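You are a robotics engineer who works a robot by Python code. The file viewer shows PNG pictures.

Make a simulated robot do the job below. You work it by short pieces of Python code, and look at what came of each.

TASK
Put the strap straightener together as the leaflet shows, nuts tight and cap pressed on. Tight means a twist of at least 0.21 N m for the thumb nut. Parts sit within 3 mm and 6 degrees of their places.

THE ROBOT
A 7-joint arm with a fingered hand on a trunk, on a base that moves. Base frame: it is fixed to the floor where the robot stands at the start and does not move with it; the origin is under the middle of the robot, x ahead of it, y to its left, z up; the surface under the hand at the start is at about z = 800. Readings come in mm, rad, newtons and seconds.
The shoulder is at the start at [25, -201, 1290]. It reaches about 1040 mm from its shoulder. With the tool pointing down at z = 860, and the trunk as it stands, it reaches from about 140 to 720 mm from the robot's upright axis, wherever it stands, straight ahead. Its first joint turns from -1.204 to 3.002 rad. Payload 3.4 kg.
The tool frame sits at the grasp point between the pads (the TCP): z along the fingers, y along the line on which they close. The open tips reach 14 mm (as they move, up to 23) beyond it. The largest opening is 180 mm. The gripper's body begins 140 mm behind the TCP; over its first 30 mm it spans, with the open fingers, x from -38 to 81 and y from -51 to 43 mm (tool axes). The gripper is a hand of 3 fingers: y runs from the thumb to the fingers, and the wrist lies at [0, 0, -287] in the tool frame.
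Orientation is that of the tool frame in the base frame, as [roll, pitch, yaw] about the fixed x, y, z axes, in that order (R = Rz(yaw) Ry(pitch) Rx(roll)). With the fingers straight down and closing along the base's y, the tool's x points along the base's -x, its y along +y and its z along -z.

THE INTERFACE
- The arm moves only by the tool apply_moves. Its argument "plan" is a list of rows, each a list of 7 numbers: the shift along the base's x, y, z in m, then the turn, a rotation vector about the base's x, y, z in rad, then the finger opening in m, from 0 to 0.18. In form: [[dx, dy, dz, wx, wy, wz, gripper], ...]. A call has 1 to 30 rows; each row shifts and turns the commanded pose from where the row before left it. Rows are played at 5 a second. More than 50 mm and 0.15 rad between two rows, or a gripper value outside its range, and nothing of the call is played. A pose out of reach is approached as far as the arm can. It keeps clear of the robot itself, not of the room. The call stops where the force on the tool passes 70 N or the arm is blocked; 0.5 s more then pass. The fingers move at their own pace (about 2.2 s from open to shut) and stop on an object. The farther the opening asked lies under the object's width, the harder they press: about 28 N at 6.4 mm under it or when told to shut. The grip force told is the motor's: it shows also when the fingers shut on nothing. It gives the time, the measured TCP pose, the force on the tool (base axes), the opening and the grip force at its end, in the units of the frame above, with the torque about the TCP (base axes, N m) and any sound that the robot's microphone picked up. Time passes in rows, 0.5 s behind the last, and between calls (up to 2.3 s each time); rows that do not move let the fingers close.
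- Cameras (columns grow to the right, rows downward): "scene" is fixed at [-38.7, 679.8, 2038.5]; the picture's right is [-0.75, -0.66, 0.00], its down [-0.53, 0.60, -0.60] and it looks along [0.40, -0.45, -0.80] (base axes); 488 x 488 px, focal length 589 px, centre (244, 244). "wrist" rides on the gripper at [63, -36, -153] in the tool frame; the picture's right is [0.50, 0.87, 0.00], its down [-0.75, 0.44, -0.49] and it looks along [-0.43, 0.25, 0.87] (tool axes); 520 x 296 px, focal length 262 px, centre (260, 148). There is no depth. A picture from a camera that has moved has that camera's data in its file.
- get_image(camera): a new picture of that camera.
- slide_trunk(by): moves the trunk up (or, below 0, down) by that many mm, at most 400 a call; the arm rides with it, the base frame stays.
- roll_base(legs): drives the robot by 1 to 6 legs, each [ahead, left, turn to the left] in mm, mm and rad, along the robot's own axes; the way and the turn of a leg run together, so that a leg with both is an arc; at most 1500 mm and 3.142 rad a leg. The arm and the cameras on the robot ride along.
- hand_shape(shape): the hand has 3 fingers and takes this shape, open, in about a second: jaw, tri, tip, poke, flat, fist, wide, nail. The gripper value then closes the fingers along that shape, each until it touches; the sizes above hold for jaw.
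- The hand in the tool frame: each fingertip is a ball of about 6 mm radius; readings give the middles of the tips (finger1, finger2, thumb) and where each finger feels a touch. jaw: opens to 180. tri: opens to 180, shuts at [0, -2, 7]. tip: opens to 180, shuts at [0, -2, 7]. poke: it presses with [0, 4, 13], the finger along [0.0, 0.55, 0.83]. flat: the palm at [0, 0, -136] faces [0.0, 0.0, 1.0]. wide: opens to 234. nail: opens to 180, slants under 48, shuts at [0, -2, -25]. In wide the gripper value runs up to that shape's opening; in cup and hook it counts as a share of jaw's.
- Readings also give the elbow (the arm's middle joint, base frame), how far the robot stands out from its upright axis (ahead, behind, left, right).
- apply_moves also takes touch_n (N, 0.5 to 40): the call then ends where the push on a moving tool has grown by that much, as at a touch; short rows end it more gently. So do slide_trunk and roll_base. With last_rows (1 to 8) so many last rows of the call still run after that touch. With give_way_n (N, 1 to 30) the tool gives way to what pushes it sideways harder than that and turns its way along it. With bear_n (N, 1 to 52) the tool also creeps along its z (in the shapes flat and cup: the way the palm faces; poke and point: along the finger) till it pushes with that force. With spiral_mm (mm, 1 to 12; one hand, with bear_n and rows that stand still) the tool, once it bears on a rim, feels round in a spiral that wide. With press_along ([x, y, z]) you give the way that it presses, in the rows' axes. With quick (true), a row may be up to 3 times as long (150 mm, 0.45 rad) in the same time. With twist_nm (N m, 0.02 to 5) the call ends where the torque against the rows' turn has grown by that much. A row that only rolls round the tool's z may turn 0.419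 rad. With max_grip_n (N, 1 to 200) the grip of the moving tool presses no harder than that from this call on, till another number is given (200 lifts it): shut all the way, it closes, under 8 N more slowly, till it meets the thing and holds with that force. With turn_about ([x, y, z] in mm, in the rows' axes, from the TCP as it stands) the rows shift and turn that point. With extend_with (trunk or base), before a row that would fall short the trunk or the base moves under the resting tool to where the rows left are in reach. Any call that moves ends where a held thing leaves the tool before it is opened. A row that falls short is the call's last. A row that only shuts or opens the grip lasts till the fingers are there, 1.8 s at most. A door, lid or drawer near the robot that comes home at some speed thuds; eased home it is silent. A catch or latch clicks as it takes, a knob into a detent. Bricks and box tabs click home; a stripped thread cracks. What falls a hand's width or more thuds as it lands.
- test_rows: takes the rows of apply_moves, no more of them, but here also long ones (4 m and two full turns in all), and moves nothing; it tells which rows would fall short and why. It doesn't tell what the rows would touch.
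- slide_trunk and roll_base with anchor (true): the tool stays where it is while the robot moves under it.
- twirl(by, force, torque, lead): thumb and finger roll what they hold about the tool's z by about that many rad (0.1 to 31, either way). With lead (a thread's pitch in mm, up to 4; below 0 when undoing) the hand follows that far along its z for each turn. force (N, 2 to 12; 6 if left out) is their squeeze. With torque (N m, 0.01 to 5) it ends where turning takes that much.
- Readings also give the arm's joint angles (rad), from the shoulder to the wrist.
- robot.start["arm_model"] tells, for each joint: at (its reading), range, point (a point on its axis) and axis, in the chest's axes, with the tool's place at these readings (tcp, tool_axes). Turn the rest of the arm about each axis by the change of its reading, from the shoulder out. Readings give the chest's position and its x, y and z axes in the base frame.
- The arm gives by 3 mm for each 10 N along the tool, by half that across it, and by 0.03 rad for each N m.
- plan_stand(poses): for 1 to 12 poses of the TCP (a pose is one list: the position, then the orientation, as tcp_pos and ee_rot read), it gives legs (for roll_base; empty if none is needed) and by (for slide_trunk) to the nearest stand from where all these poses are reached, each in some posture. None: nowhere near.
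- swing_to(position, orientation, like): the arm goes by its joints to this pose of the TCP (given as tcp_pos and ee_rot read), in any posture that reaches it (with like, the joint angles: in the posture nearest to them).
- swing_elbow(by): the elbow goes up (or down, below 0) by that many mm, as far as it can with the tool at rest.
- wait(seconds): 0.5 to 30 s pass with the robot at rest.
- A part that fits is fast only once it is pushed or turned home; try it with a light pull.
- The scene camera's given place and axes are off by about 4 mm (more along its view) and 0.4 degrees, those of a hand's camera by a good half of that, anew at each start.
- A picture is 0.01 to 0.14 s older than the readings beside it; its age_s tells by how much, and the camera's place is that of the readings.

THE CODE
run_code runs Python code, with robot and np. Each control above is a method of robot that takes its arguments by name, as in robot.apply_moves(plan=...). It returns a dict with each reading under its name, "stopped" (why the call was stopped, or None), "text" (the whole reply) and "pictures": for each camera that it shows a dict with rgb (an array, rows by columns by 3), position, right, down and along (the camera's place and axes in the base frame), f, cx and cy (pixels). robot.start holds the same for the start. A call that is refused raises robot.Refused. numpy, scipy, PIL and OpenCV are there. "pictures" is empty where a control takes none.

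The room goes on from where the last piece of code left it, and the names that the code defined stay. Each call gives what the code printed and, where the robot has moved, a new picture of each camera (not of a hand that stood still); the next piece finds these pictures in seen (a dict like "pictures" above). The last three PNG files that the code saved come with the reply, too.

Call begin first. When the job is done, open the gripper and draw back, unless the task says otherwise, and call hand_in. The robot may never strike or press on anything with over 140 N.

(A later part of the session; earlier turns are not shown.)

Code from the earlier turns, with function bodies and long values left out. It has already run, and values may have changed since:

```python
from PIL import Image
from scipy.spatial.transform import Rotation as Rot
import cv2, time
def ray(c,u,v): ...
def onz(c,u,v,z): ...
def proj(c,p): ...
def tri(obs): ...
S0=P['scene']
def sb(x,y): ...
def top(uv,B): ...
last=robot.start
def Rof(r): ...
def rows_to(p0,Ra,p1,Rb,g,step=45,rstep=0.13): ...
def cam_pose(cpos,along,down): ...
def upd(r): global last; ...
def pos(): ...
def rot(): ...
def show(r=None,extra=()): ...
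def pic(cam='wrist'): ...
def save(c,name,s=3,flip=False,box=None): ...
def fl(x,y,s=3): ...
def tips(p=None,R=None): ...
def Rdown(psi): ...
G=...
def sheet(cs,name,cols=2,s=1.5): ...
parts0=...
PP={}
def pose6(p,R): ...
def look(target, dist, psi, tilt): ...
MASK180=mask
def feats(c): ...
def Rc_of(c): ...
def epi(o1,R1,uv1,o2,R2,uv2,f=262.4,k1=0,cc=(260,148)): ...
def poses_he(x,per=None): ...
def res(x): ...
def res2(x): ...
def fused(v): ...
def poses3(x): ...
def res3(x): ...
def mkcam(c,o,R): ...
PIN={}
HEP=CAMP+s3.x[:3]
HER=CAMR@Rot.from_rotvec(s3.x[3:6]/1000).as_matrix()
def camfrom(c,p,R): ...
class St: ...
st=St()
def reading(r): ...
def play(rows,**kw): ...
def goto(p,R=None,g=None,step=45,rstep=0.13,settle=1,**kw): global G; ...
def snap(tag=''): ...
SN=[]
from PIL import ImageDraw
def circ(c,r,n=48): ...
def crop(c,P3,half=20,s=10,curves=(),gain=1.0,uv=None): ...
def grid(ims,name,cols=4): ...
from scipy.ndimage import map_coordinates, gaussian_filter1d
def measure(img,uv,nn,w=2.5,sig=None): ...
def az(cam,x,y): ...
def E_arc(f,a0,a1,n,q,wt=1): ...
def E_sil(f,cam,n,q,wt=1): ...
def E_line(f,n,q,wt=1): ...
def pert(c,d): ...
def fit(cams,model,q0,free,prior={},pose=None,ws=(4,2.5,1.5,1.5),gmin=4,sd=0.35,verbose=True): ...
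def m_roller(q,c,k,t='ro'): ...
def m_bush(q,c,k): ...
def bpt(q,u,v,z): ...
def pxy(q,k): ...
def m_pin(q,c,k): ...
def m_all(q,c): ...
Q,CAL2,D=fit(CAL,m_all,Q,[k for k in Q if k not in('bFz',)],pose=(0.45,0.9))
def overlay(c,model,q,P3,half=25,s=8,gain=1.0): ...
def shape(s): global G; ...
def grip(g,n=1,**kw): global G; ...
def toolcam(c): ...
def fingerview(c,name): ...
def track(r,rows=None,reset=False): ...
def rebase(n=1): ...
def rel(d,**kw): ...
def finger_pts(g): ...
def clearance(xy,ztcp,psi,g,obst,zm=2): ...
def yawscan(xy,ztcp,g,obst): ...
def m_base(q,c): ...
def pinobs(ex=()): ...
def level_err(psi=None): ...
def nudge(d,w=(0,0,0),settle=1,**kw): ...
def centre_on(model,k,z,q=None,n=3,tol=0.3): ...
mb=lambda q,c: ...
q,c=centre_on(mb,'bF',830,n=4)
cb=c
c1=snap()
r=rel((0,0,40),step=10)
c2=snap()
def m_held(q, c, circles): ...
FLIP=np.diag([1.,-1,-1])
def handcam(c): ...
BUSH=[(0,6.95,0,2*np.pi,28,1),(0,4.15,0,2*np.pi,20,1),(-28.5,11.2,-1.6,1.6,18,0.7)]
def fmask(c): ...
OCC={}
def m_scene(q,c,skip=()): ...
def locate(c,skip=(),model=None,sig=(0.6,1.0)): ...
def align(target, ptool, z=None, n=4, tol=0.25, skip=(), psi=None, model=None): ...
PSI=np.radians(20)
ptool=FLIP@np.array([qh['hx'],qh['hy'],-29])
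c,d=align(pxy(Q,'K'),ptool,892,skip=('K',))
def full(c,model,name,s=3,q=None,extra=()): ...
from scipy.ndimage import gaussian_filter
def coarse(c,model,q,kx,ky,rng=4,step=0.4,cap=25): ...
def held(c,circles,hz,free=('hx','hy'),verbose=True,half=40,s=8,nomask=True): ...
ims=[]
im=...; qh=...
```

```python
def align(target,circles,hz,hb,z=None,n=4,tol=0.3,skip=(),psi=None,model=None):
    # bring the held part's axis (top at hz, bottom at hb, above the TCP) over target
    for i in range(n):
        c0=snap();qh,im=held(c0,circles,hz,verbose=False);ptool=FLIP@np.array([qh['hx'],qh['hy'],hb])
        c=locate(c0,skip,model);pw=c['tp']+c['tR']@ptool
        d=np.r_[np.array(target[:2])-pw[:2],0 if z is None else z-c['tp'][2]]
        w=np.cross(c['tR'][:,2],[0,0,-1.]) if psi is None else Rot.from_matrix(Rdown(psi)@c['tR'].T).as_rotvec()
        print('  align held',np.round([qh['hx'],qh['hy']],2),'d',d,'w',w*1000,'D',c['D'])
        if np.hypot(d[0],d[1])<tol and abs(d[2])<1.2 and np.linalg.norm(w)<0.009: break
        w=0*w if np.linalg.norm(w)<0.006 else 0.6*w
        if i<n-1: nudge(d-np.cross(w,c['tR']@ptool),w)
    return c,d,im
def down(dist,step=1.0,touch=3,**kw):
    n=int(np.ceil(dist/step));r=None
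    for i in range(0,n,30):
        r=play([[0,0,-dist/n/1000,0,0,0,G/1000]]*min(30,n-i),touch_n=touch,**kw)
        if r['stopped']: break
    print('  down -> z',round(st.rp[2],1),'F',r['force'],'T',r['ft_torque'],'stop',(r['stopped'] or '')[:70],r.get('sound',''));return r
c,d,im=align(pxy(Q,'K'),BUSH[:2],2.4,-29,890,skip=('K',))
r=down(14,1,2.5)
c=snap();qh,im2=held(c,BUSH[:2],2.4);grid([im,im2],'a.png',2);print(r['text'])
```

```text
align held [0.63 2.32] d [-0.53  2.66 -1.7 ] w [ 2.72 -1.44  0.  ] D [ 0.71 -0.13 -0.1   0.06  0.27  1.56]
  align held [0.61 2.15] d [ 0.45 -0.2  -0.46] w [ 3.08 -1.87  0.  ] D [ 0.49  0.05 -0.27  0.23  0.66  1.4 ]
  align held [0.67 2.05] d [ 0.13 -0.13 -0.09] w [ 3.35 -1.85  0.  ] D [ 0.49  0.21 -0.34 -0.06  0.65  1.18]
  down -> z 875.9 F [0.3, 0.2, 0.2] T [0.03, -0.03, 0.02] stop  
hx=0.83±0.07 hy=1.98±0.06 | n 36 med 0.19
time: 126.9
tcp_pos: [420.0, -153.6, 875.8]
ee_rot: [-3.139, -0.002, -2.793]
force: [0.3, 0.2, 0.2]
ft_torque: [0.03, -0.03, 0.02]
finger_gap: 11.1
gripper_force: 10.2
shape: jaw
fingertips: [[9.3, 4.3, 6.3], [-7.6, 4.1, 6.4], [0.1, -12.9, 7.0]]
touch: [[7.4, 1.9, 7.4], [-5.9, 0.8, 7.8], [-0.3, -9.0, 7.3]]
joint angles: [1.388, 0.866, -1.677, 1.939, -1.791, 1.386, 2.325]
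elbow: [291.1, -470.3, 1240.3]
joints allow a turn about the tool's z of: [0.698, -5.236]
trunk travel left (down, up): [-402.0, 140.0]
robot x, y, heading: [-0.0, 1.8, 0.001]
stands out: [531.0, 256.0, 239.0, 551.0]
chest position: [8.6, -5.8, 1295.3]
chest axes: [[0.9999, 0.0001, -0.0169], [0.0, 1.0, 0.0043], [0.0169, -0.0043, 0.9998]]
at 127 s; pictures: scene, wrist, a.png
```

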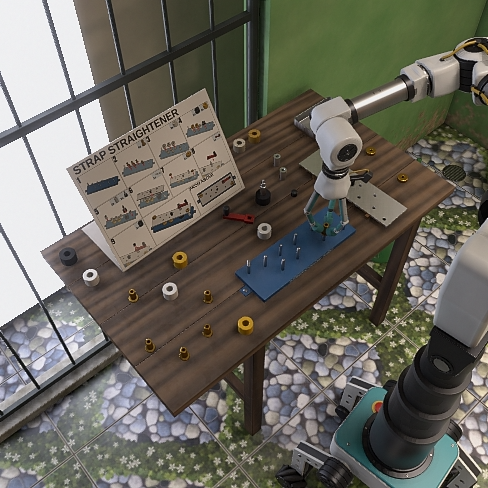

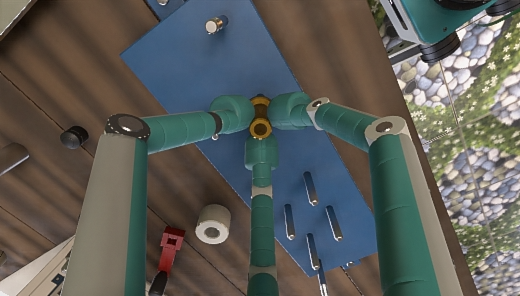

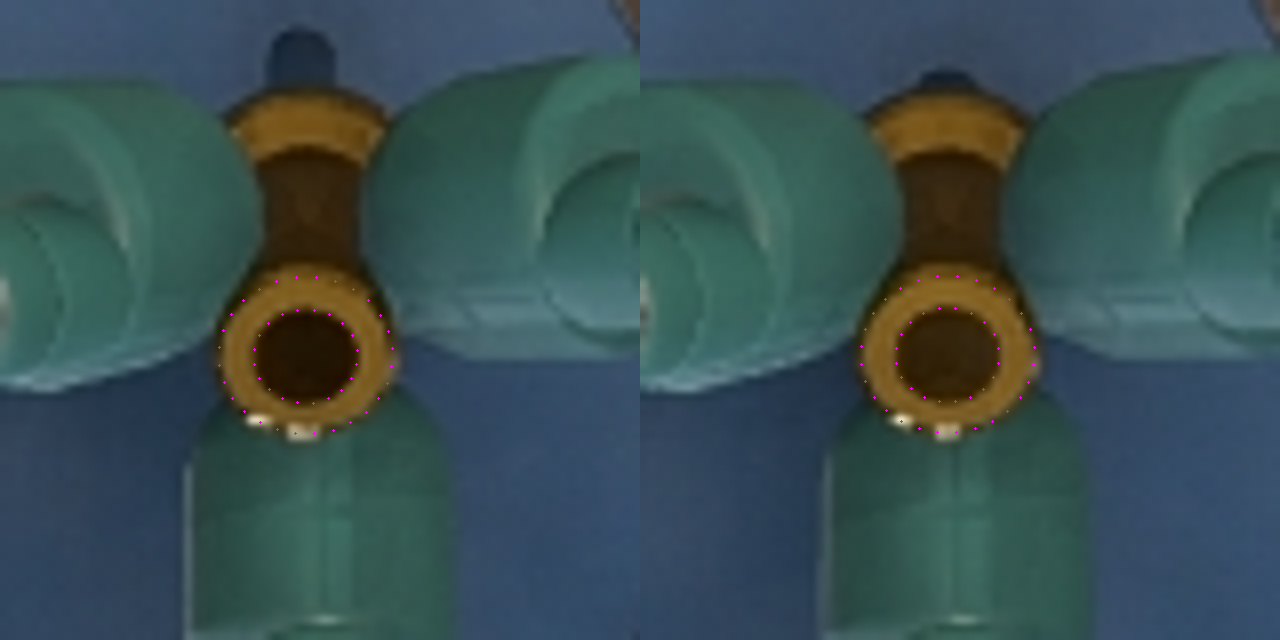

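```python
r=down(28,2,3)
if not r['stopped']: r=down(10,1,2.5)
c=snap();qh,im2=held(c,BUSH[:2],2.4);show(extra=['touch'])
if st.rp[2]<845:
    grip(24,2);show(extra=['touch']);rel((0,0,60),step=15);c=snap()
    grid([im2,crop(c,np.r_[pxy(Q,'K'),835],40,8)],'a.png',2)
```

```text
down -> z 847.5 F [-0.1, 0.4, -0.4] T [0.02, 0.01, 0.01] stop  
  down -> z 843.4 F [-0.9, -0.4, 1.6] T [0.02, 0.03, 0.0] stop stopped in row 7: the force on the tool changed by as much as was aske 
hx=1.13±0.08 hy=2.31±0.07 | n 34 med 0.38
t 132.3 stop stopped in row 7: the force on the tool changed by as much as was asked; the commanded pose now lies on the row's line, as far along as the tool got tcp [421.1, -153.3, 843.6] rot [-3.139, -0.002, -2.793] F [-0.9, -0.4, 1.6] T [0.02, 0.03, 0.0] gap 11.1 gf 9.8 ('touch', [[7.3, 1.6, 6.8], [-5.5, 0.9, 6.9], [-0.2, -8.4, 7.2]])
t 133.6 stop None tcp [421.0, -153.0, 843.3] rot [-3.139, -0.002, -2.793] F [-0.2, 0.4, -0.1] T [0.01, -0.03, 0.01] gap 23.7 gf 0.2 ('touch', None)
at 135 s; pictures: scene, wrist, a.png
```

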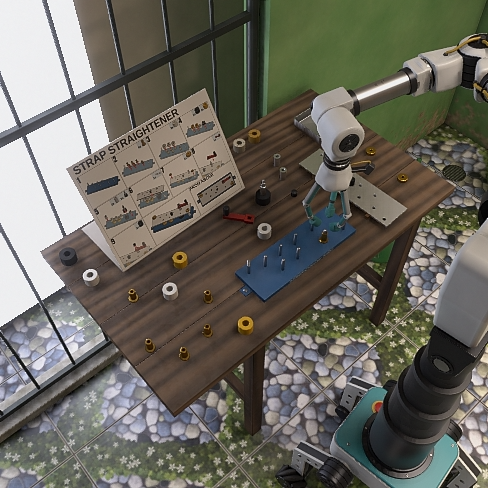

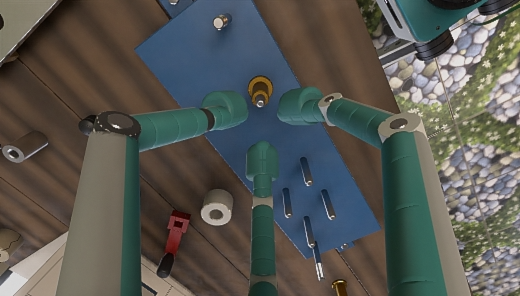

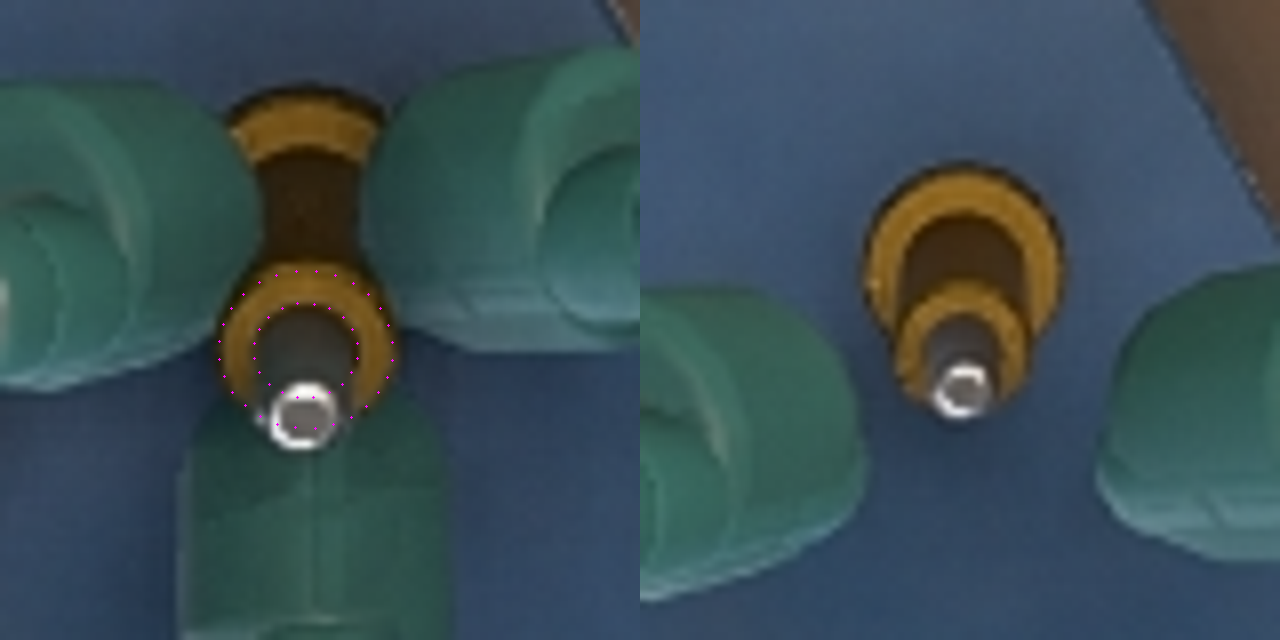

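```python
OCC['K']='bush'
goto((430,-200,1000),Rdown(0.9));grip(180,2)
def roll(legs,**kw):
    r=track(robot.roll_base(legs=legs,**kw),reset=True);print('base',r['robot x, y, heading'],r['stopped'],'tcp',r['tcp_pos'],'stands',r['stands out']);return r
roll([[30,250,0]])
goto((470,-60,960),Rdown(0.9));c=locate(snap(),sig=(3,5));print(c['D'],st.meas[-1])
full(c,m_scene,'a.png')
```

```text
base [30.5, 247.6, -0.007] None tcp [459.7, 49.0, 1002.1] stands [533.0, 274.0, 257.0, 580.0]
[ 0.06 -0.64 -0.11 -1.54 -1.91 -0.68] [ 0.15 -2.9  -0.66  1.32  0.66  1.61]
at 143 s; pictures: scene, wrist, a.png
```

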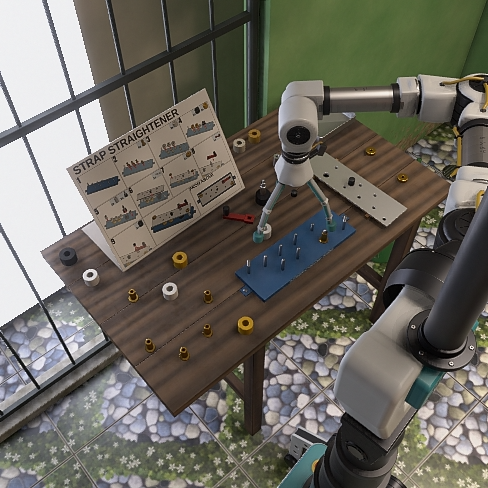

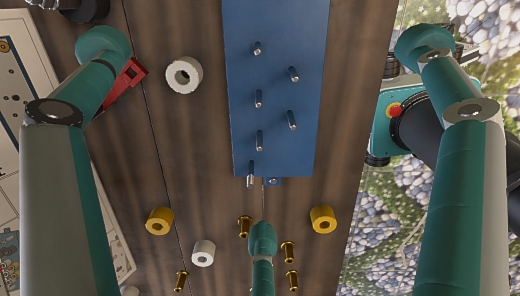

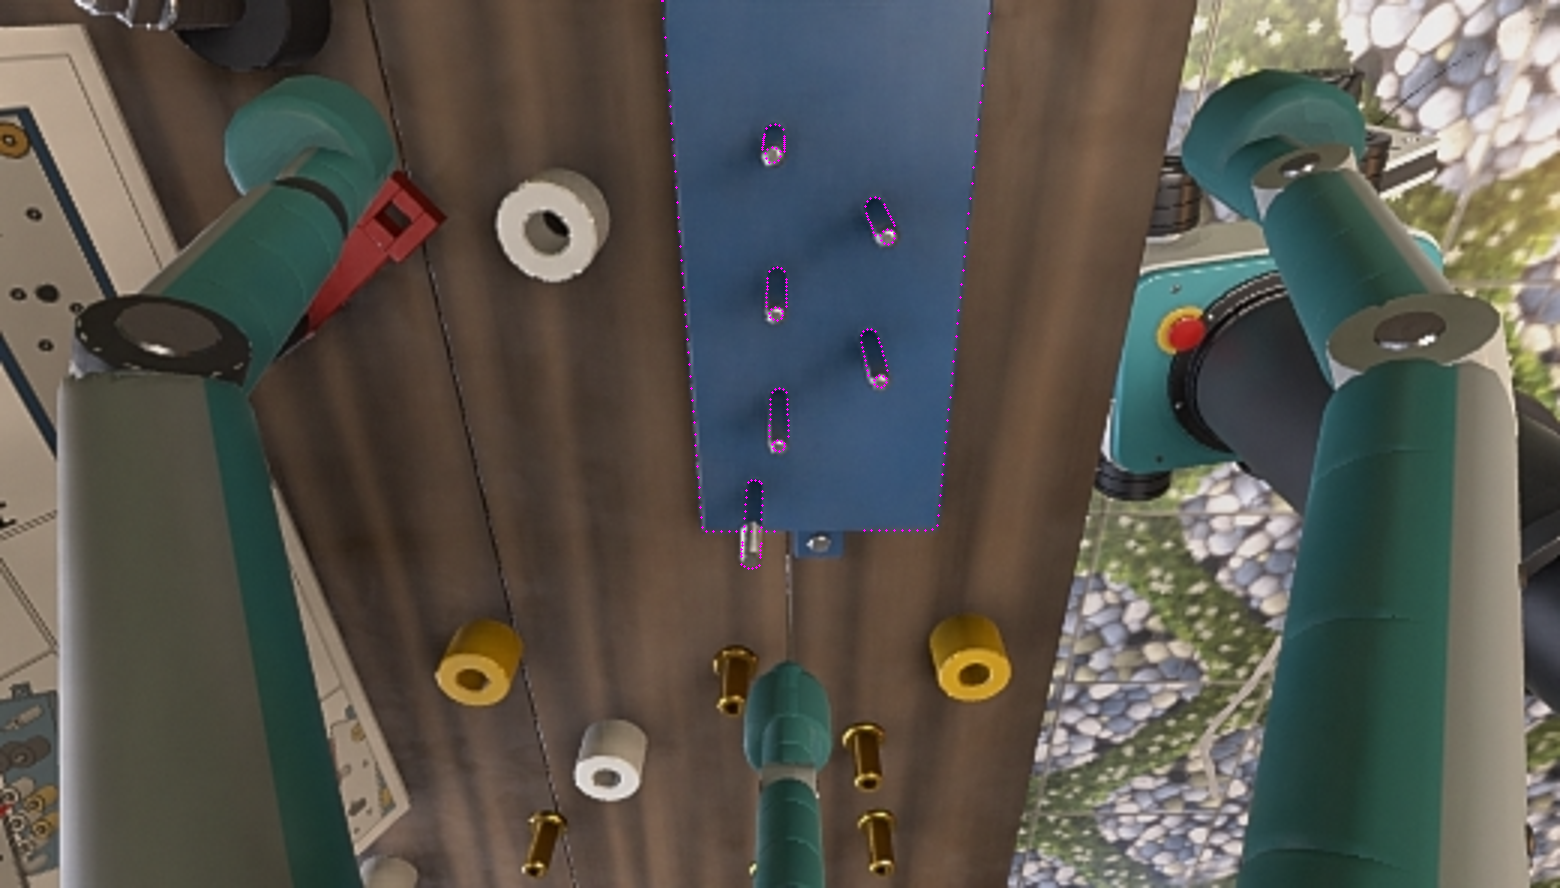

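```python
goto((470,-60,1000))
roll([[50,70,-0.1]])
for k,(uv,h) in parts0.items(): PP[k]=onz(S0,*sb(*uv),801+(31 if k[0]=='b' else h))
SV=[]
for p,psi in [((500,230,980),0.3),((600,300,980),-0.3),((560,260,960),0.9)]:
    t=robot.test_rows(plan=rows_to(st.p,st.R,p,Rdown(psi),180))['text'];print(t[:150])
    if 'every row' not in t: continue
    goto(p,Rdown(psi));show(extra=['joint angles']);SV.append(snap())
sheet(SV,'a.png',1,2.5)
```

```text
base [81.8, 319.1, -0.1] None tcp [492.2, -30.5, 1003.2] stands [527.0, 284.0, 261.0, 614.0]
every row is in reach
fingertips at the last pose, as now bent (base frame): [[405.0, 244.0, 971.0], [565.0, 293.0, 971.0], [528.0, 130.0, 971.0]]
STOPPED stopped in row 7: the arm was blocked; the commanded pose is now the measured one
t 148.6 stop stopped in row 7: the arm was blocked; the commanded pose is now the measured one tcp [499.7, 228.8, 978.9] rot [-3.133, 0.003, -2.841] F [-0.8, 0.4, 0.1] T [-0.07, -0.03, -0.02] gap 179.9 gf 0.1 ('joint angles', [1.518, 0.654, -1.534, 1.936, -1.63, 1.578, 2.449])
every row is in reach
fingertips at the last pose, as now bent (base frame): [[533.0, 355.0, 973.0], [692.0, 305.0, 973.0], [569.0, 192.0, 972.0]]
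t 150.4 stop None tcp [598.9, 276.4, 980.5] rot [3.129, 0.009, 2.836] F [0.4, 0.5, 0.1] T [0.05, -0.01, -0.02] gap 179.9 gf 0.1 ('joint angles', [1.517, 0.394, -1.511, 1.539, -1.646, 1.583, 2.916])
every row is in reach
fingertips at the last pose, as now bent (base frame): [[468.0, 209.0, 953.0], [573.0, 339.0, 953.0], [634.0, 184.0, 952.0]]
t 154.4 stop None tcp [559.2, 248.1, 960.4] rot [3.134, 0.003, -2.243] F [-0.5, 0.3, -0.4] T [-0.06, -0.02, 0.03] gap 179.9 gf 0.1 ('joint angles', [1.494, 0.52, -1.541, 1.7, -1.648, 1.555, 1.749])
at 154 s; pictures: scene, wrist
```

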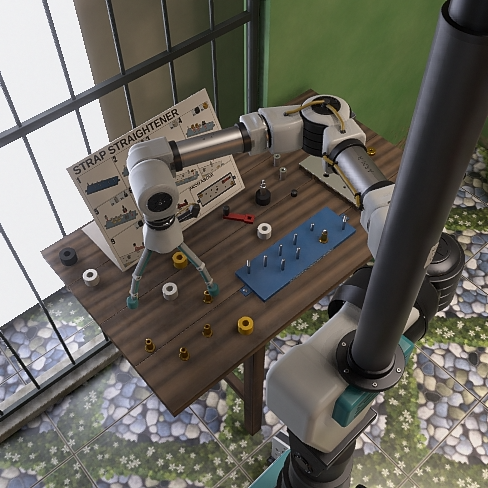

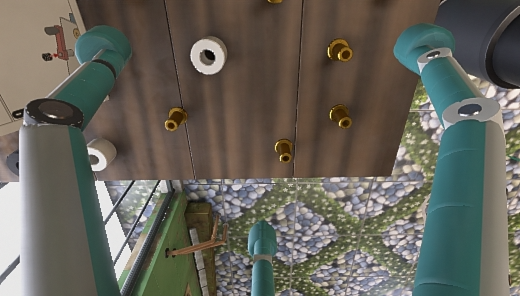

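```python
print(last['text']);print(np.array(st.meas))
r=track(robot.wait(seconds=1));print(r['tcp_pos'],r['robot x, y, heading'],r['elbow'])
sheet(SV,'a.png',2,1.5)
save(pic('scene'),'b.png',3)
```

```text
time: 154.4
tcp_pos: [559.2, 248.1, 960.4]
ee_rot: [3.134, 0.003, -2.243]
force: [-0.5, 0.3, -0.4]
ft_torque: [-0.06, -0.02, 0.03]
finger_gap: 179.9
gripper_force: 0.1
shape: jaw
fingertips: [[84.4, 48.5, 6.8], [-82.7, 47.6, 7.9], [0.6, -97.1, 6.7]]
joint angles: [1.494, 0.52, -1.541, 1.7, -1.648, 1.555, 1.749]
elbow: [419.5, -91.1, 1254.4]
joints allow a turn about the tool's z of: [1.222, -4.712]
trunk travel left (down, up): [-393.0, 150.0]
robot x, y, heading: [82.1, 310.7, -0.101]
stands out: [590.0, 280.0, 254.0, 428.0]
chest position: [92.8, 315.5, 1286.3]
chest axes: [[0.9947, -0.101, -0.0206], [0.101, 0.9949, -0.0035], [0.0208, 0.0014, 0.9998]]
stops so far: 1
[[  0.     0.     0.     0.     0.     0.  ]
 [ -1.25 -23.59   0.35   9.38 -12.89  -6.06]
 [ -1.47 -12.38  -0.19   7.75   4.65  -1.97]]
[557.2, 240.3, 959.8] [82.2, 309.3, -0.105] [415.0, -94.4, 1253.1]
at 155 s; pictures: scene, wrist, a.png, b.png
```

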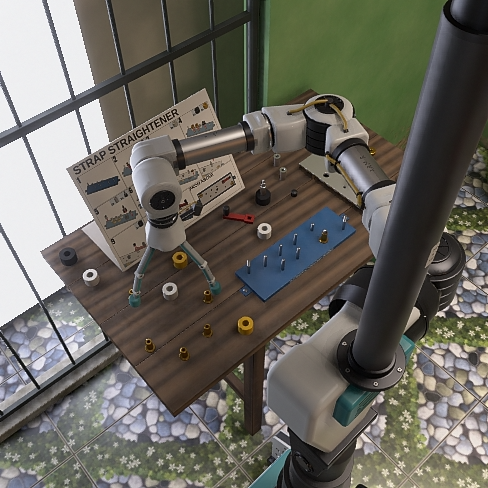

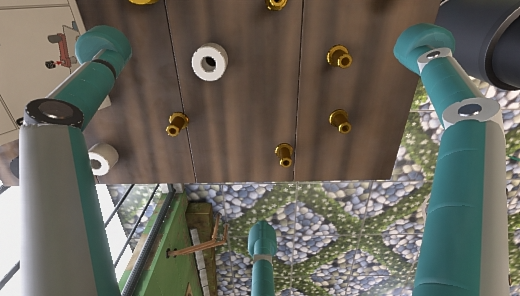

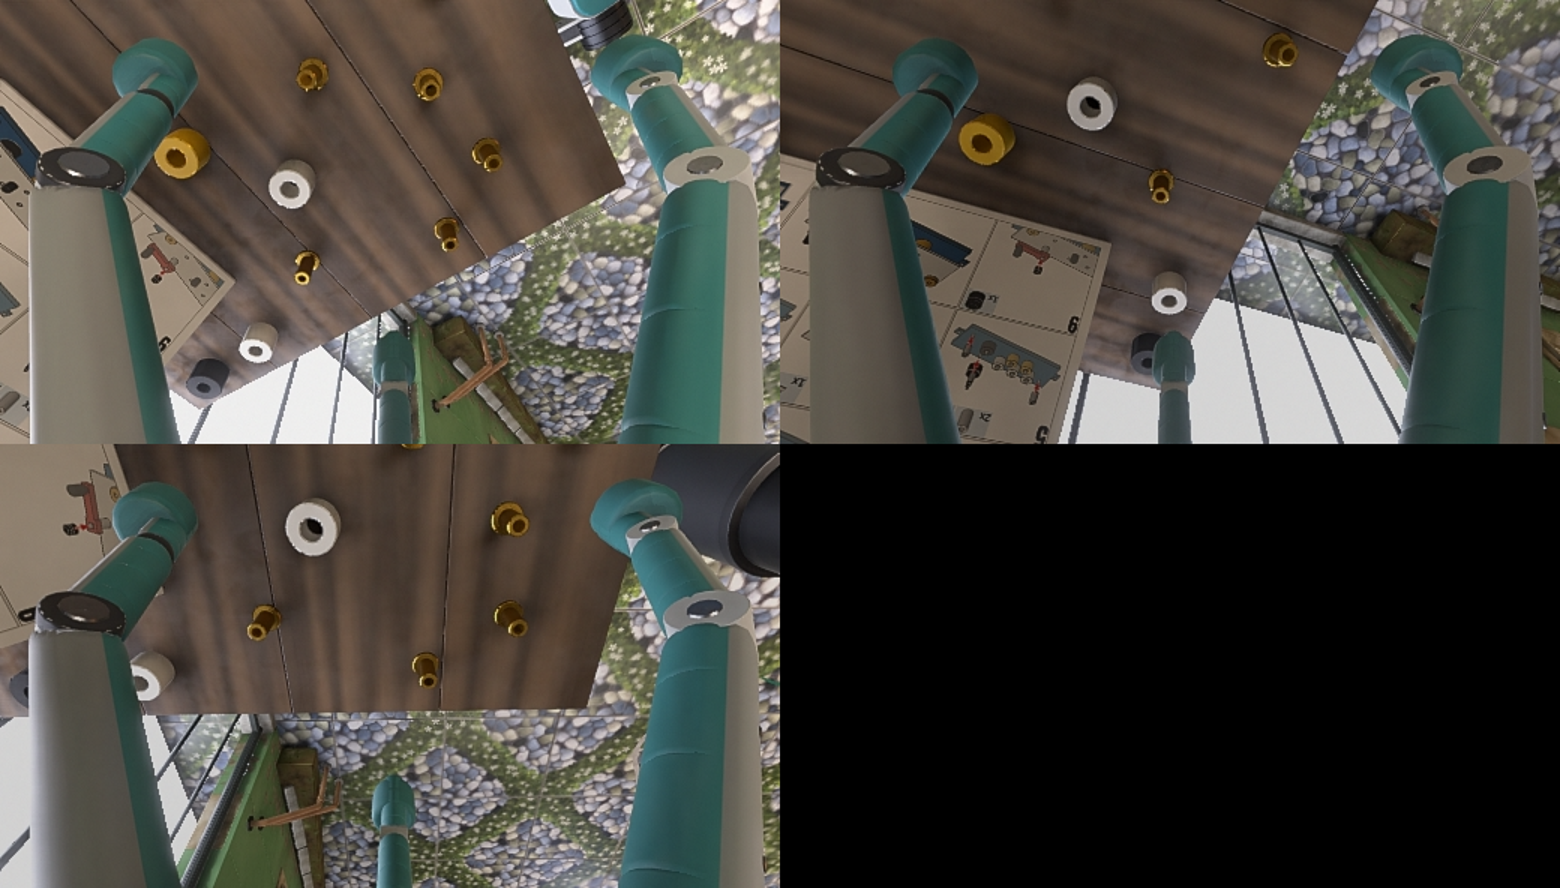

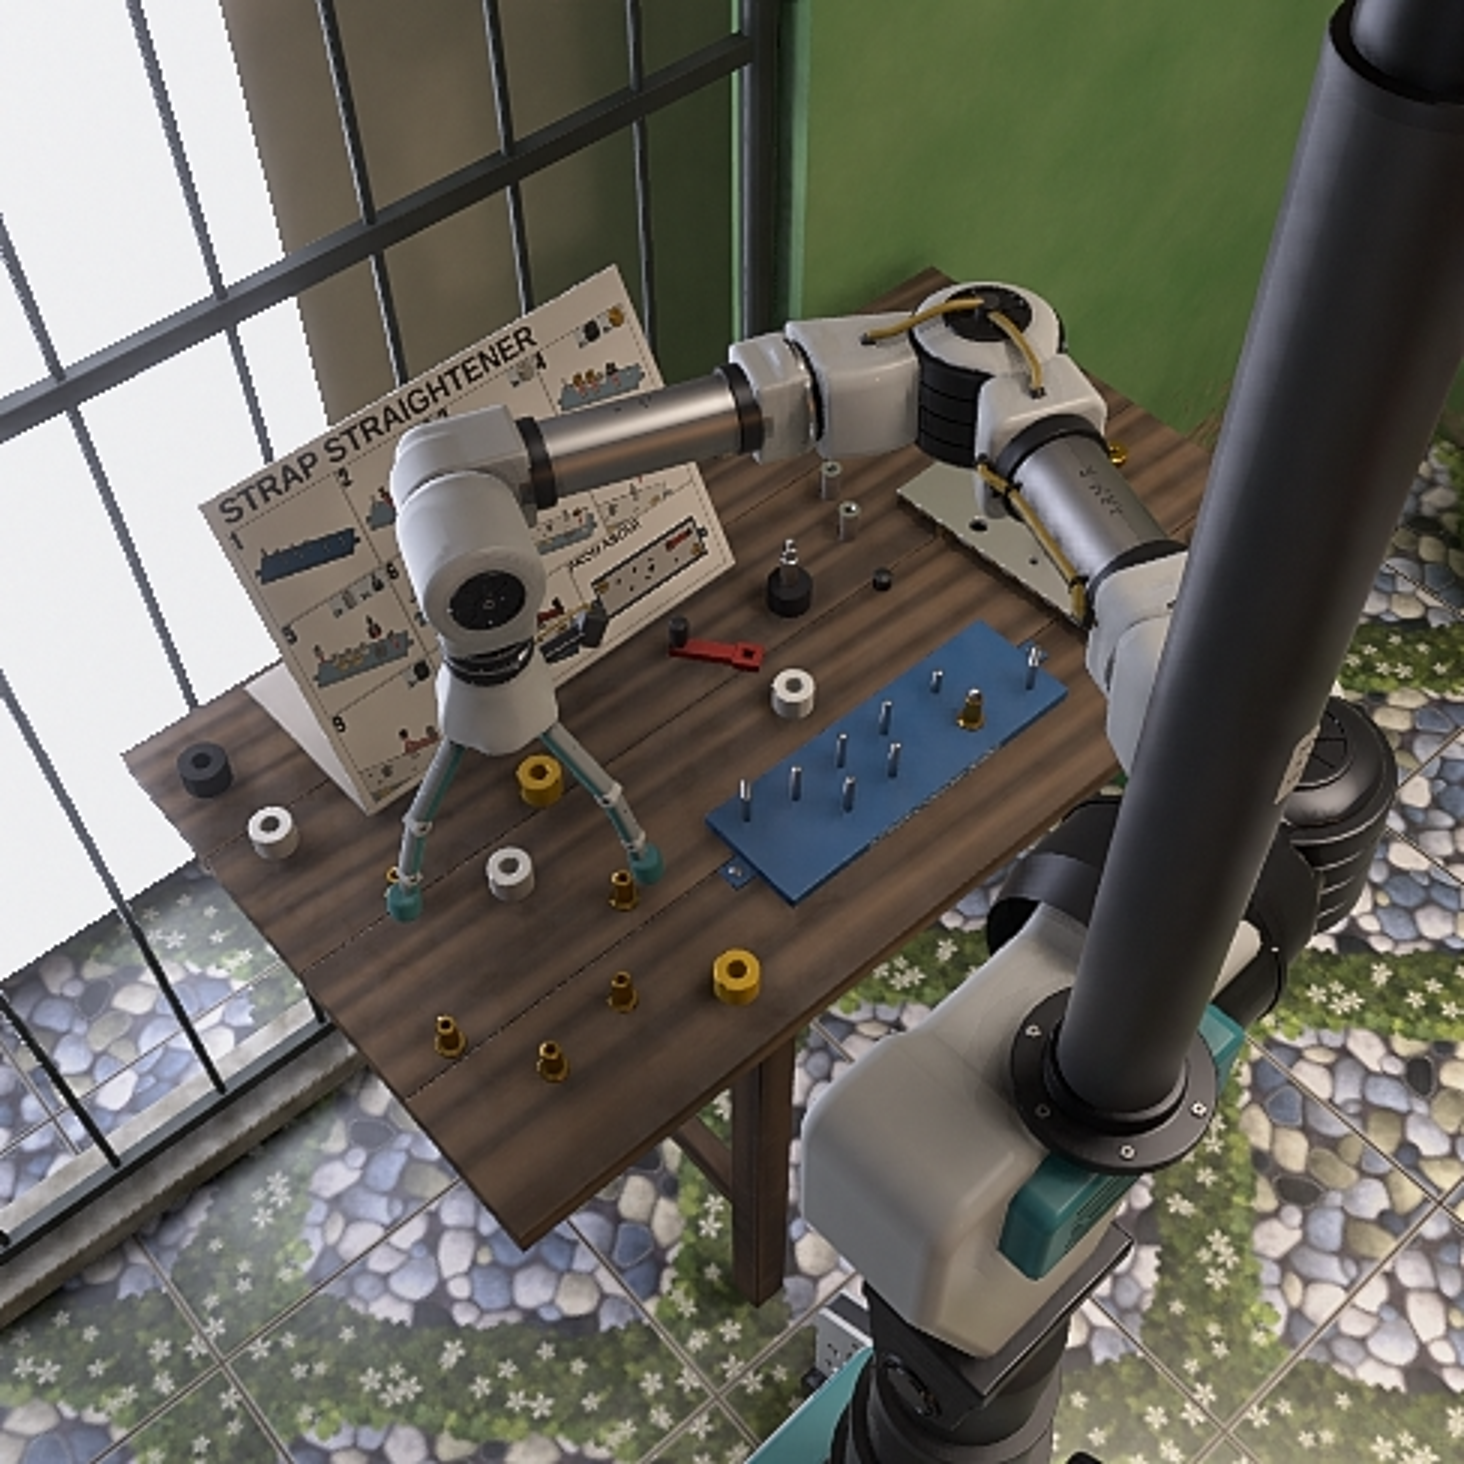

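```python
for i in range(14):
    r=track(robot.wait(seconds=0.5));print(r['time'],r['tcp_pos'],r['robot x, y, heading'],r['chest position'],r['stands out'],r['joint angles'][:4])
```

```text
155.9 [557.0, 240.1, 959.7] [82.2, 309.3, -0.105] [91.0, 303.7, 1286.9] [590.0, 281.0, 255.0, 437.0] [1.494, 0.517, -1.541, 1.696]
156.4 [557.3, 234.0, 959.9] [81.0, 312.3, -0.106] [90.7, 303.0, 1288.0] [590.0, 281.0, 256.0, 442.0] [1.492, 0.531, -1.541, 1.703]
156.9 [558.7, 239.7, 960.2] [83.8, 309.7, -0.098] [92.6, 308.4, 1286.3] [590.0, 280.0, 255.0, 435.0] [1.494, 0.522, -1.541, 1.7]
157.4 [556.4, 236.1, 959.6] [83.5, 311.2, -0.108] [91.9, 304.1, 1286.0] [590.0, 281.0, 256.0, 440.0] [1.492, 0.525, -1.541, 1.7]
157.9 [556.9, 238.1, 960.0] [80.3, 311.9, -0.103] [91.6, 305.6, 1285.2] [590.0, 280.0, 255.0, 438.0] [1.492, 0.524, -1.541, 1.7]
158.4 [556.7, 237.7, 960.0] [80.3, 311.7, -0.103] [91.6, 305.4, 1285.2] [590.0, 280.0, 255.0, 438.0] [1.492, 0.525, -1.541, 1.702]
158.9 [557.7, 237.1, 960.4] [80.2, 311.6, -0.103] [91.6, 305.3, 1285.2] [590.0, 280.0, 255.0, 438.0] [1.492, 0.525, -1.541, 1.7]
159.4 [557.8, 237.2, 960.5] [80.2, 311.6, -0.103] [91.6, 305.2, 1285.2] [590.0, 280.0, 255.0, 438.0] [1.492, 0.525, -1.541, 1.7]
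159.9 [557.8, 237.2, 960.5] [80.3, 311.7, -0.103] [91.6, 305.1, 1285.2] [590.0, 280.0, 255.0, 438.0] [1.492, 0.524, -1.541, 1.7]
160.5 [557.8, 237.3, 960.5] [80.3, 311.7, -0.103] [91.6, 305.1, 1285.2] [590.0, 280.0, 255.0, 438.0] [1.492, 0.524, -1.541, 1.7]
161.0 [557.7, 237.3, 960.5] [80.3, 311.7, -0.103] [91.6, 305.1, 1285.2] [590.0, 280.0, 255.0, 438.0] [1.492, 0.524, -1.541, 1.7]
161.5 [557.7, 237.3, 960.5] [80.3, 311.7, -0.103] [91.6, 305.1, 1285.2] [590.0, 280.0, 255.0, 438.0] [1.492, 0.524, -1.541, 1.7]
162.0 [557.8, 237.2, 960.5] [80.3, 311.7, -0.103] [91.6, 305.1, 1285.2] [590.0, 280.0, 255.0, 438.0] [1.492, 0.524, -1.541, 1.7]
162.5 [557.8, 237.2, 960.5] [80.3, 311.7, -0.103] [91.6, 305.1, 1285.2] [590.0, 280.0, 255.0, 438.0] [1.492, 0.524, -1.541, 1.7]
at 162 s; pictures: scene, wrist
```

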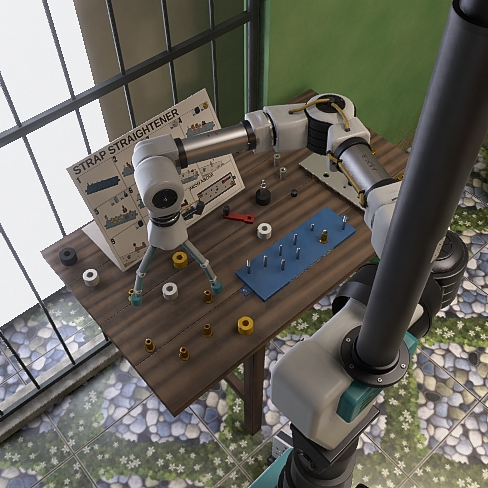

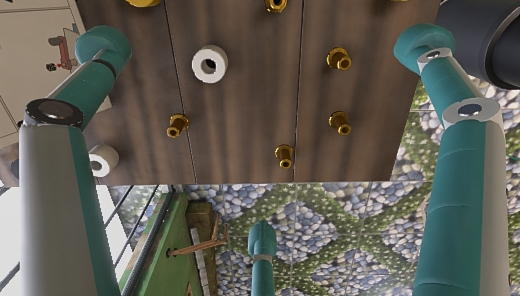

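```python
def smooth_rows(p0,Ra,p1,Rb,g,step=30,rstep=0.12):
    dp=np.array(p1,float)-p0; w=Rot.from_matrix(Rb@Ra.T).as_rotvec()
    L=max(np.linalg.norm(dp)/step,np.linalg.norm(w)/rstep)
    if L<0.25: f=np.ones(1)
    else:
        nr=int(min(5,np.ceil(np.sqrt(L)*2)));n=max(2*nr,int(np.ceil(L+nr)))
        f=np.ones(n);ramp=np.sin(np.pi/2*(np.arange(nr)+.5)/nr)**2;f[:nr]=ramp;f[-nr:]=ramp[::-1];f/=f.sum()
    return [list(dp*a/1000)+list(w*a)+[g/1000] for a in f]
def steady(tol=0.35,nmax=16):
    for i in range(nmax):
        p0=st.rp.copy();st.meas=st.meas[:-1];track(robot.wait(seconds=0.5))
        if np.linalg.norm(st.rp-p0)<tol: break
    return i
def goto(p,R=None,g=None,step=30,rstep=0.12,settle=1,**kw):
    global G
    if g is not None: G=g
    R=st.R if R is None else R
    while True:
        rows=smooth_rows(st.p,st.R,p,R,G,step,rstep)
        if len(rows)+settle>30:
            k=int(np.ceil(len(rows)/22));pm=st.p+(np.array(p,float)-st.p)/k;Rm=Rot.from_rotvec(Rot.from_matrix(R@st.R.T).as_rotvec()/k).as_matrix()@st.R
            r=play(smooth_rows(st.p,st.R,pm,Rm,G,step,rstep),**kw)
            if r['stopped']: raise RuntimeError('STOPPED '+r['stopped'])
            continue
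        r=play(rows+[[0,0,0,0,0,0,G/1000]]*settle,**kw);break
    if r['stopped']: raise RuntimeError('STOPPED '+r['stopped'])
    n=steady()
    if n>2: print('  (settled after',n,')')
    if np.linalg.norm(st.meas[-1][:3])>4: print('  !! off by',st.meas[-1])
    return r
rebase()
SV=[]
for p,psi in [((560,280,960),0.9),((600,300,980),-0.2),((500,230,960),0.3),((470,200,960),1.5)]:
    goto(p,Rdown(psi));print(st.meas[-1],last['robot x, y, heading']);SV.append(snap())
sheet(SV,'a.png',2,1.5)
names=['bA','bB','bC','bD','bE','wA','wB','yA','yB','kA']
def m_part(k): return (lambda q,c:m_bush(q,c,k)) if k[0]=='b' else (lambda q,c:m_roller(q,c,k,'ko' if k[0]=='k' else 'ro'))
Q.update(koH=25,koR=20,koB=8)
def visible(c,P3,m=12):
    u,v=proj(c,P3)
    return m<u<520-m and m<v<296-m and fmask(c)[int(v)-8:int(v)+8,int(u)-8:int(u)+8].min()>0
ims=[]
for k in names:
    Q[k+'x'],Q[k+'y'],Q[k+'z']=PP[k][0],PP[k][1],801.2
    cs_=[c for c in SV if visible(c,PP[k])]
    if not cs_: print(k,'not seen');continue
    cs_.sort(key=lambda c:np.linalg.norm(c['position']-PP[k]))
    q=coarse(cs_[0],m_part(k),Q,k+'x',k+'y',rng=14,step=0.7)
    Q,_,_=fit(cs_,m_part(k),q,[k+'x',k+'y']+(['koR'] if k[0]=='k' else []),pose=(0.45,0.9),ws=(2.5,1.5));print('   ',k,len(cs_),PP[k])
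    ims.append(overlay(cs_[0],m_part(k),Q,np.array([Q[k+'x'],Q[k+'y'],815]),25,7,1.3))
grid(ims,'b.png',5)
```

```text
!! off by [ 0.36  7.95 -0.05 -4.08  0.79  3.9 ]
[ 0.36  7.95 -0.05 -4.08  0.79  3.9 ] [80.3, 311.7, -0.103]
  !! off by [-0.2   6.84 -1.11 -6.2   6.95  5.11]
[-0.2   6.84 -1.11 -6.2   6.95  5.11] [80.3, 311.7, -0.103]
  !! off by [-0.42  6.92 -0.8  -4.94  4.91  2.28]
[-0.42  6.92 -0.8  -4.94  4.91  2.28] [80.3, 311.7, -0.103]
  !! off by [-0.71  6.46  0.81 -5.99 -6.17  2.1 ]
[-0.71  6.46  0.81 -5.99 -6.17  2.1 ] [80.2, 311.7, -0.103]
bAx=671.60±0.32 bAy=286.09±0.29 | n 156 med 0.22
    bA 3 [667.73 278.48 832.  ]
bBx=530.55±0.49 bBy=168.37±0.47 | n 52 med 0.19
    bB 1 [530.35 162.39 832.  ]
bCx=468.41±0.34 bCy=236.13±0.35 | n 104 med 0.26
    bC 2 [467.12 230.73 832.  ]
bDx=542.04±0.25 bDy=352.10±0.27 | n 202 med 0.33
    bD 4 [541.39 345.86 832.  ]
bEx=467.84±0.29 bEy=314.31±0.31 | n 153 med 0.35
    bE 3 [467.58 309.31 832.  ]
wAx=790.26±0.50 wAy=319.29±0.39 | n 128 med 0.15
    wA 2 [788.06 311.41 825.  ]
wBx=611.20±0.37 wBy=218.27±0.35 | n 128 med 0.15
    wB 2 [610.9  210.22 825.  ]
yA not seen
yBx=407.29±0.50 yBy=168.86±0.48 | n 64 med 0.14
    yB 1 [407.88 162.12 825.  ]
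kAx=884.53±0.82 kAy=315.47±0.56 koR=20.18±0.14 | n 64 med 0.25
    kA 1 [881.89 310.41 825.  ]
at 177 s; pictures: scene, wrist, a.png, b.png
```

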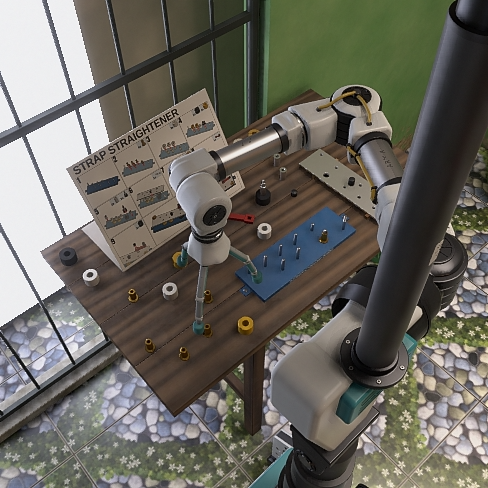

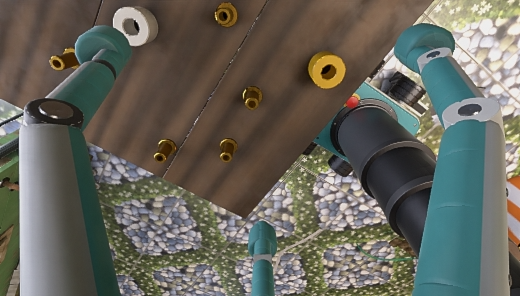

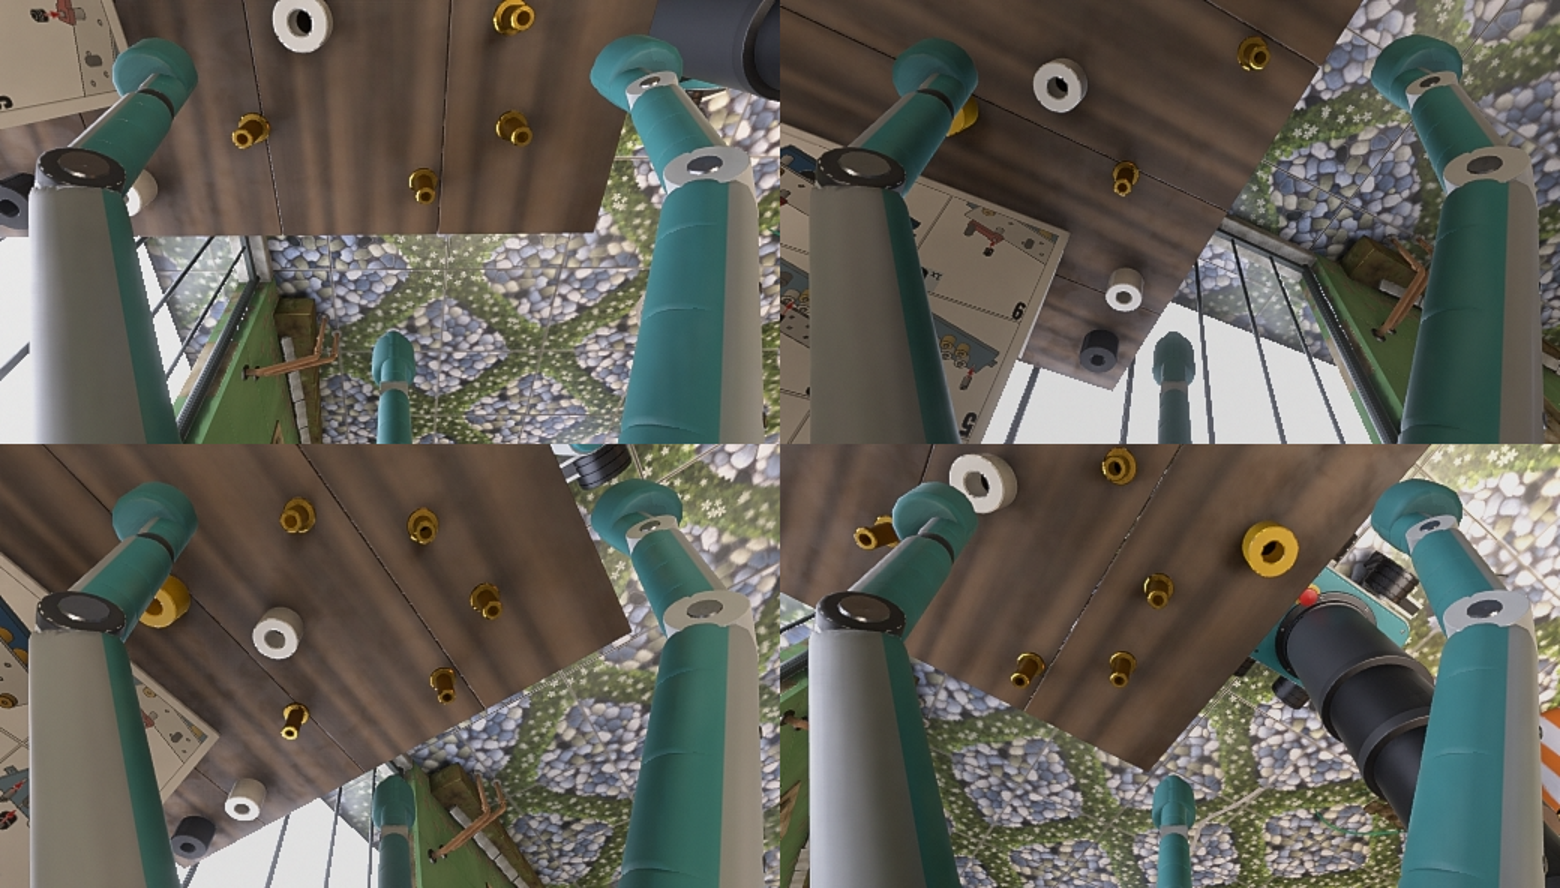

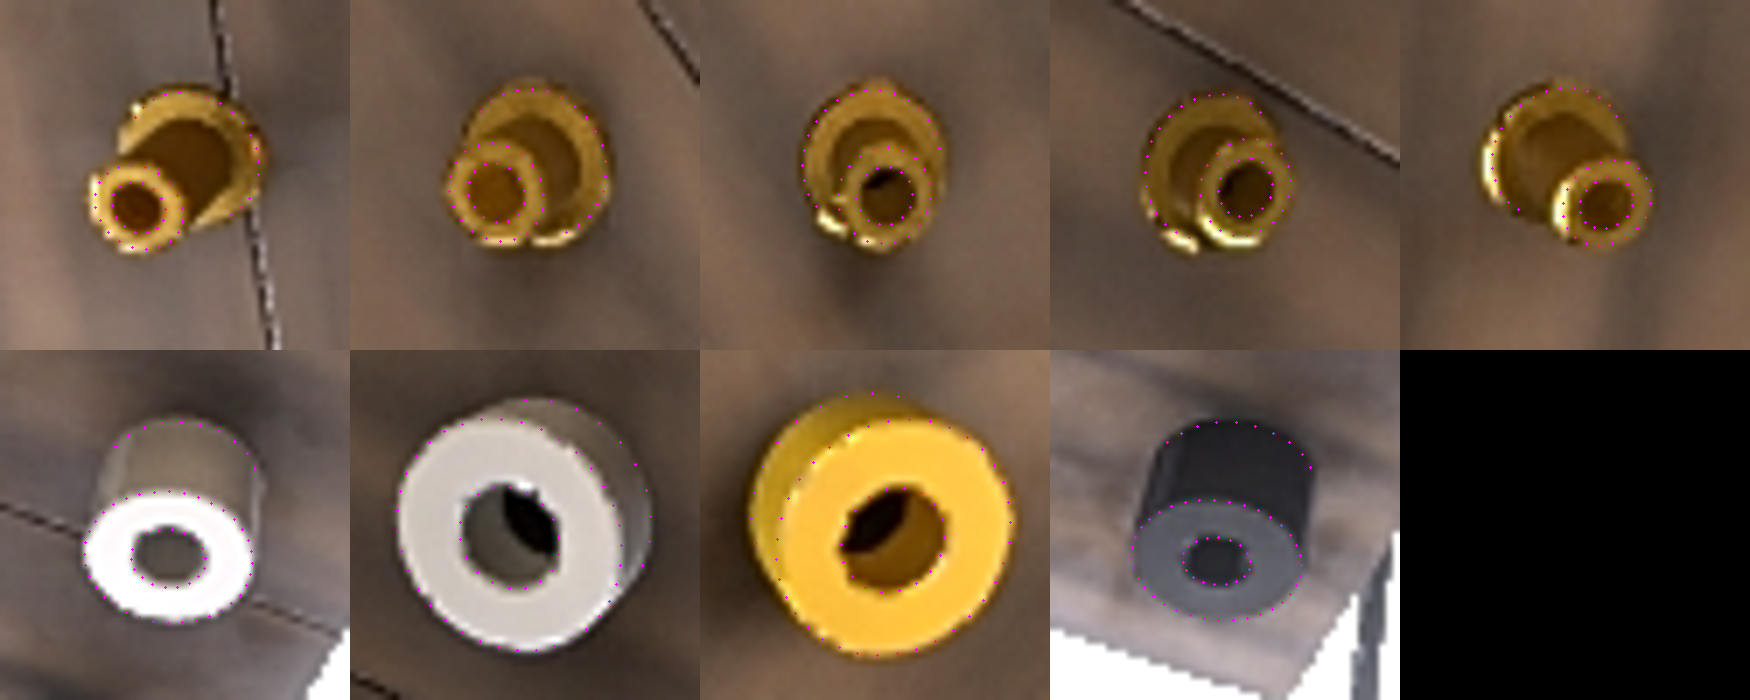

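```python
rebase(2)
Q['yAx'],Q['yAy'],Q['yAz']=PP['yA'][0]+1,PP['yA'][1]+7,801.2
ONTABLE=set(names+['wC'])
def tableobs(ex=()):
    o=[(630,-163,22,828),(630,-163,8,880),(576,-234,9,815),(612,-86,16,810),(670,-55,9,835)]
    for k in ONTABLE:
        if k not in ex: o.append((Q[k+'x'],Q[k+'y'],8 if k[0]=='b' else 20,832 if k[0]=='b' else 827))
    return o
def baseobs(ex=()):
    o=pinobs(ex)
    for k,v in OCC.items():
        if k in ex: continue
        if v in('bush','roller'): o.append((*pxy(Q,k),7,846))
        if v=='roller': o.append((*pxy(Q,k),20 if k=='K' else 18,842.5))
        if v=='spacer': o.append((*pxy(Q,k),9,850))
    return o
def go(p,R=None,**kw):
    goto(p,R,**kw)
    if np.linalg.norm(st.meas[-1][:3])>2.2 or np.linalg.norm(st.meas[-1][3:])>12:
        rebase();goto(p,R,**kw)
ZTRAV=925
def centre_on(model,k,z,q=None,n=3,tol=0.4,rng=3):
    q=q or Q
    for i in range(n):
        c=snap()
        if i==0: q=coarse(c,model,q,k+'x',k+'y',rng=rng)
        q,_,_=fit([c],model,q,[k+'x',k+'y'],verbose=False,ws=(2,1.5))
        d=np.array([q[k+'x'],q[k+'y'],z])-c['tp'];w=level_err()
        print('  centre',k,np.round([q[k+'x'],q[k+'y']],1),'d',d,'w',w*1000)
        if np.hypot(d[0],d[1])<tol and abs(d[2])<1.2 and np.linalg.norm(w)<0.007: break
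        w=0*w if np.linalg.norm(w)<0.005 else 0.7*w
        if i<n-1 or n==1: nudge(d,w);steady()
    return q,c
def pick(k,psi,zg,gopen,force,model=None,hover=32,ztrav=ZTRAV):
    global Q
    model=model or m_part(k);xy=(Q[k+'x'],Q[k+'y'])
    cl=clearance(xy,zg,psi,gopen,tableobs([k])+baseobs());print('pick',k,'clearance',round(cl,1));assert cl>3
    if st.p[2]<ztrav-3: go(np.r_[st.p[:2],ztrav])
    go((*xy,ztrav),Rdown(psi),g=gopen);go((*xy,zg+hover),Rdown(psi),step=20)
    q,c=centre_on(model,k,zg+hover,n=1)
    assert np.hypot(q[k+'x']-xy[0],q[k+'y']-xy[1])<4
    goto(st.p+[0,0,-hover],step=8,touch_n=3)
    q,c=centre_on(model,k,zg,q=q,n=3,rng=1.2);Q=q
    im=overlay(c,model,q,np.array([*xy,zg-8]),40,6)
    grip(0,3,max_grip_n=force);show(extra=['touch'])
    zgrip=st.rp[2]
    goto(st.p+[0,0,15],step=6);goto(np.r_[st.p[:2],ztrav],step=20)
    return zgrip,im
shape('tri');grip(30,2)
zg,im=pick('bB',np.radians(25),830,30,10)
ims=[im]
for i in range(2):
    qh,im=held(snap(),BUSH[:2],832.2-zg,s=6);ims.append(im);track(robot.wait(seconds=2))
grid(ims,'a.png',3);show(extra=['touch','joint angles'])
```

```text
pick bB clearance 32.3
  centre bB [531.5 168.5] d [-0.4  -0.23  1.22] w [-3.68  0.87  0.  ]
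  centre bB [531.3 168.5] d [ 0.86 -0.34  0.23] w [-4.45  1.63  0.  ]
  centre bB [531.4 168.2] d [-0.06 -0.79  0.34] w [-4.3   1.37  0.  ]
  centre bB [531.7 168.5] d [-0.05  1.06 -0.61] w [-4.71  0.79  0.  ]
t 193.9 stop None tcp [532.3, 167.9, 830.7] rot [3.137, 0.003, -2.707] F [0.2, -0.5, -0.8] T [0.02, 0.03, -0.01] gap 12.4 gf 9.8 ('touch', [[5.2, 4.1, 7.2], [-6.9, 4.4, 6.6], [-0.9, -6.5, 5.2]])
hx=-1.27±0.07 hy=-1.30±0.07 | n 31 med 0.09
hx=-0.90±0.07 hy=-0.75±0.07 | n 34 med 0.19
t 203.0 stop None tcp [533.0, 168.3, 924.5] rot [3.137, 0.003, -2.707] F [-0.9, 0.5, -0.8] T [-0.03, 0.02, -0.01] gap 12.3 gf 9.8 ('touch', [[4.7, 4.2, 7.3], [-6.7, 4.3, 7.3], [-1.0, -7.2, 6.9]]) ('joint angles', [1.464, 0.709, -1.581, 1.829, -1.689, 1.504, 2.159])
at 203 s; pictures: scene, wrist, a.png
```

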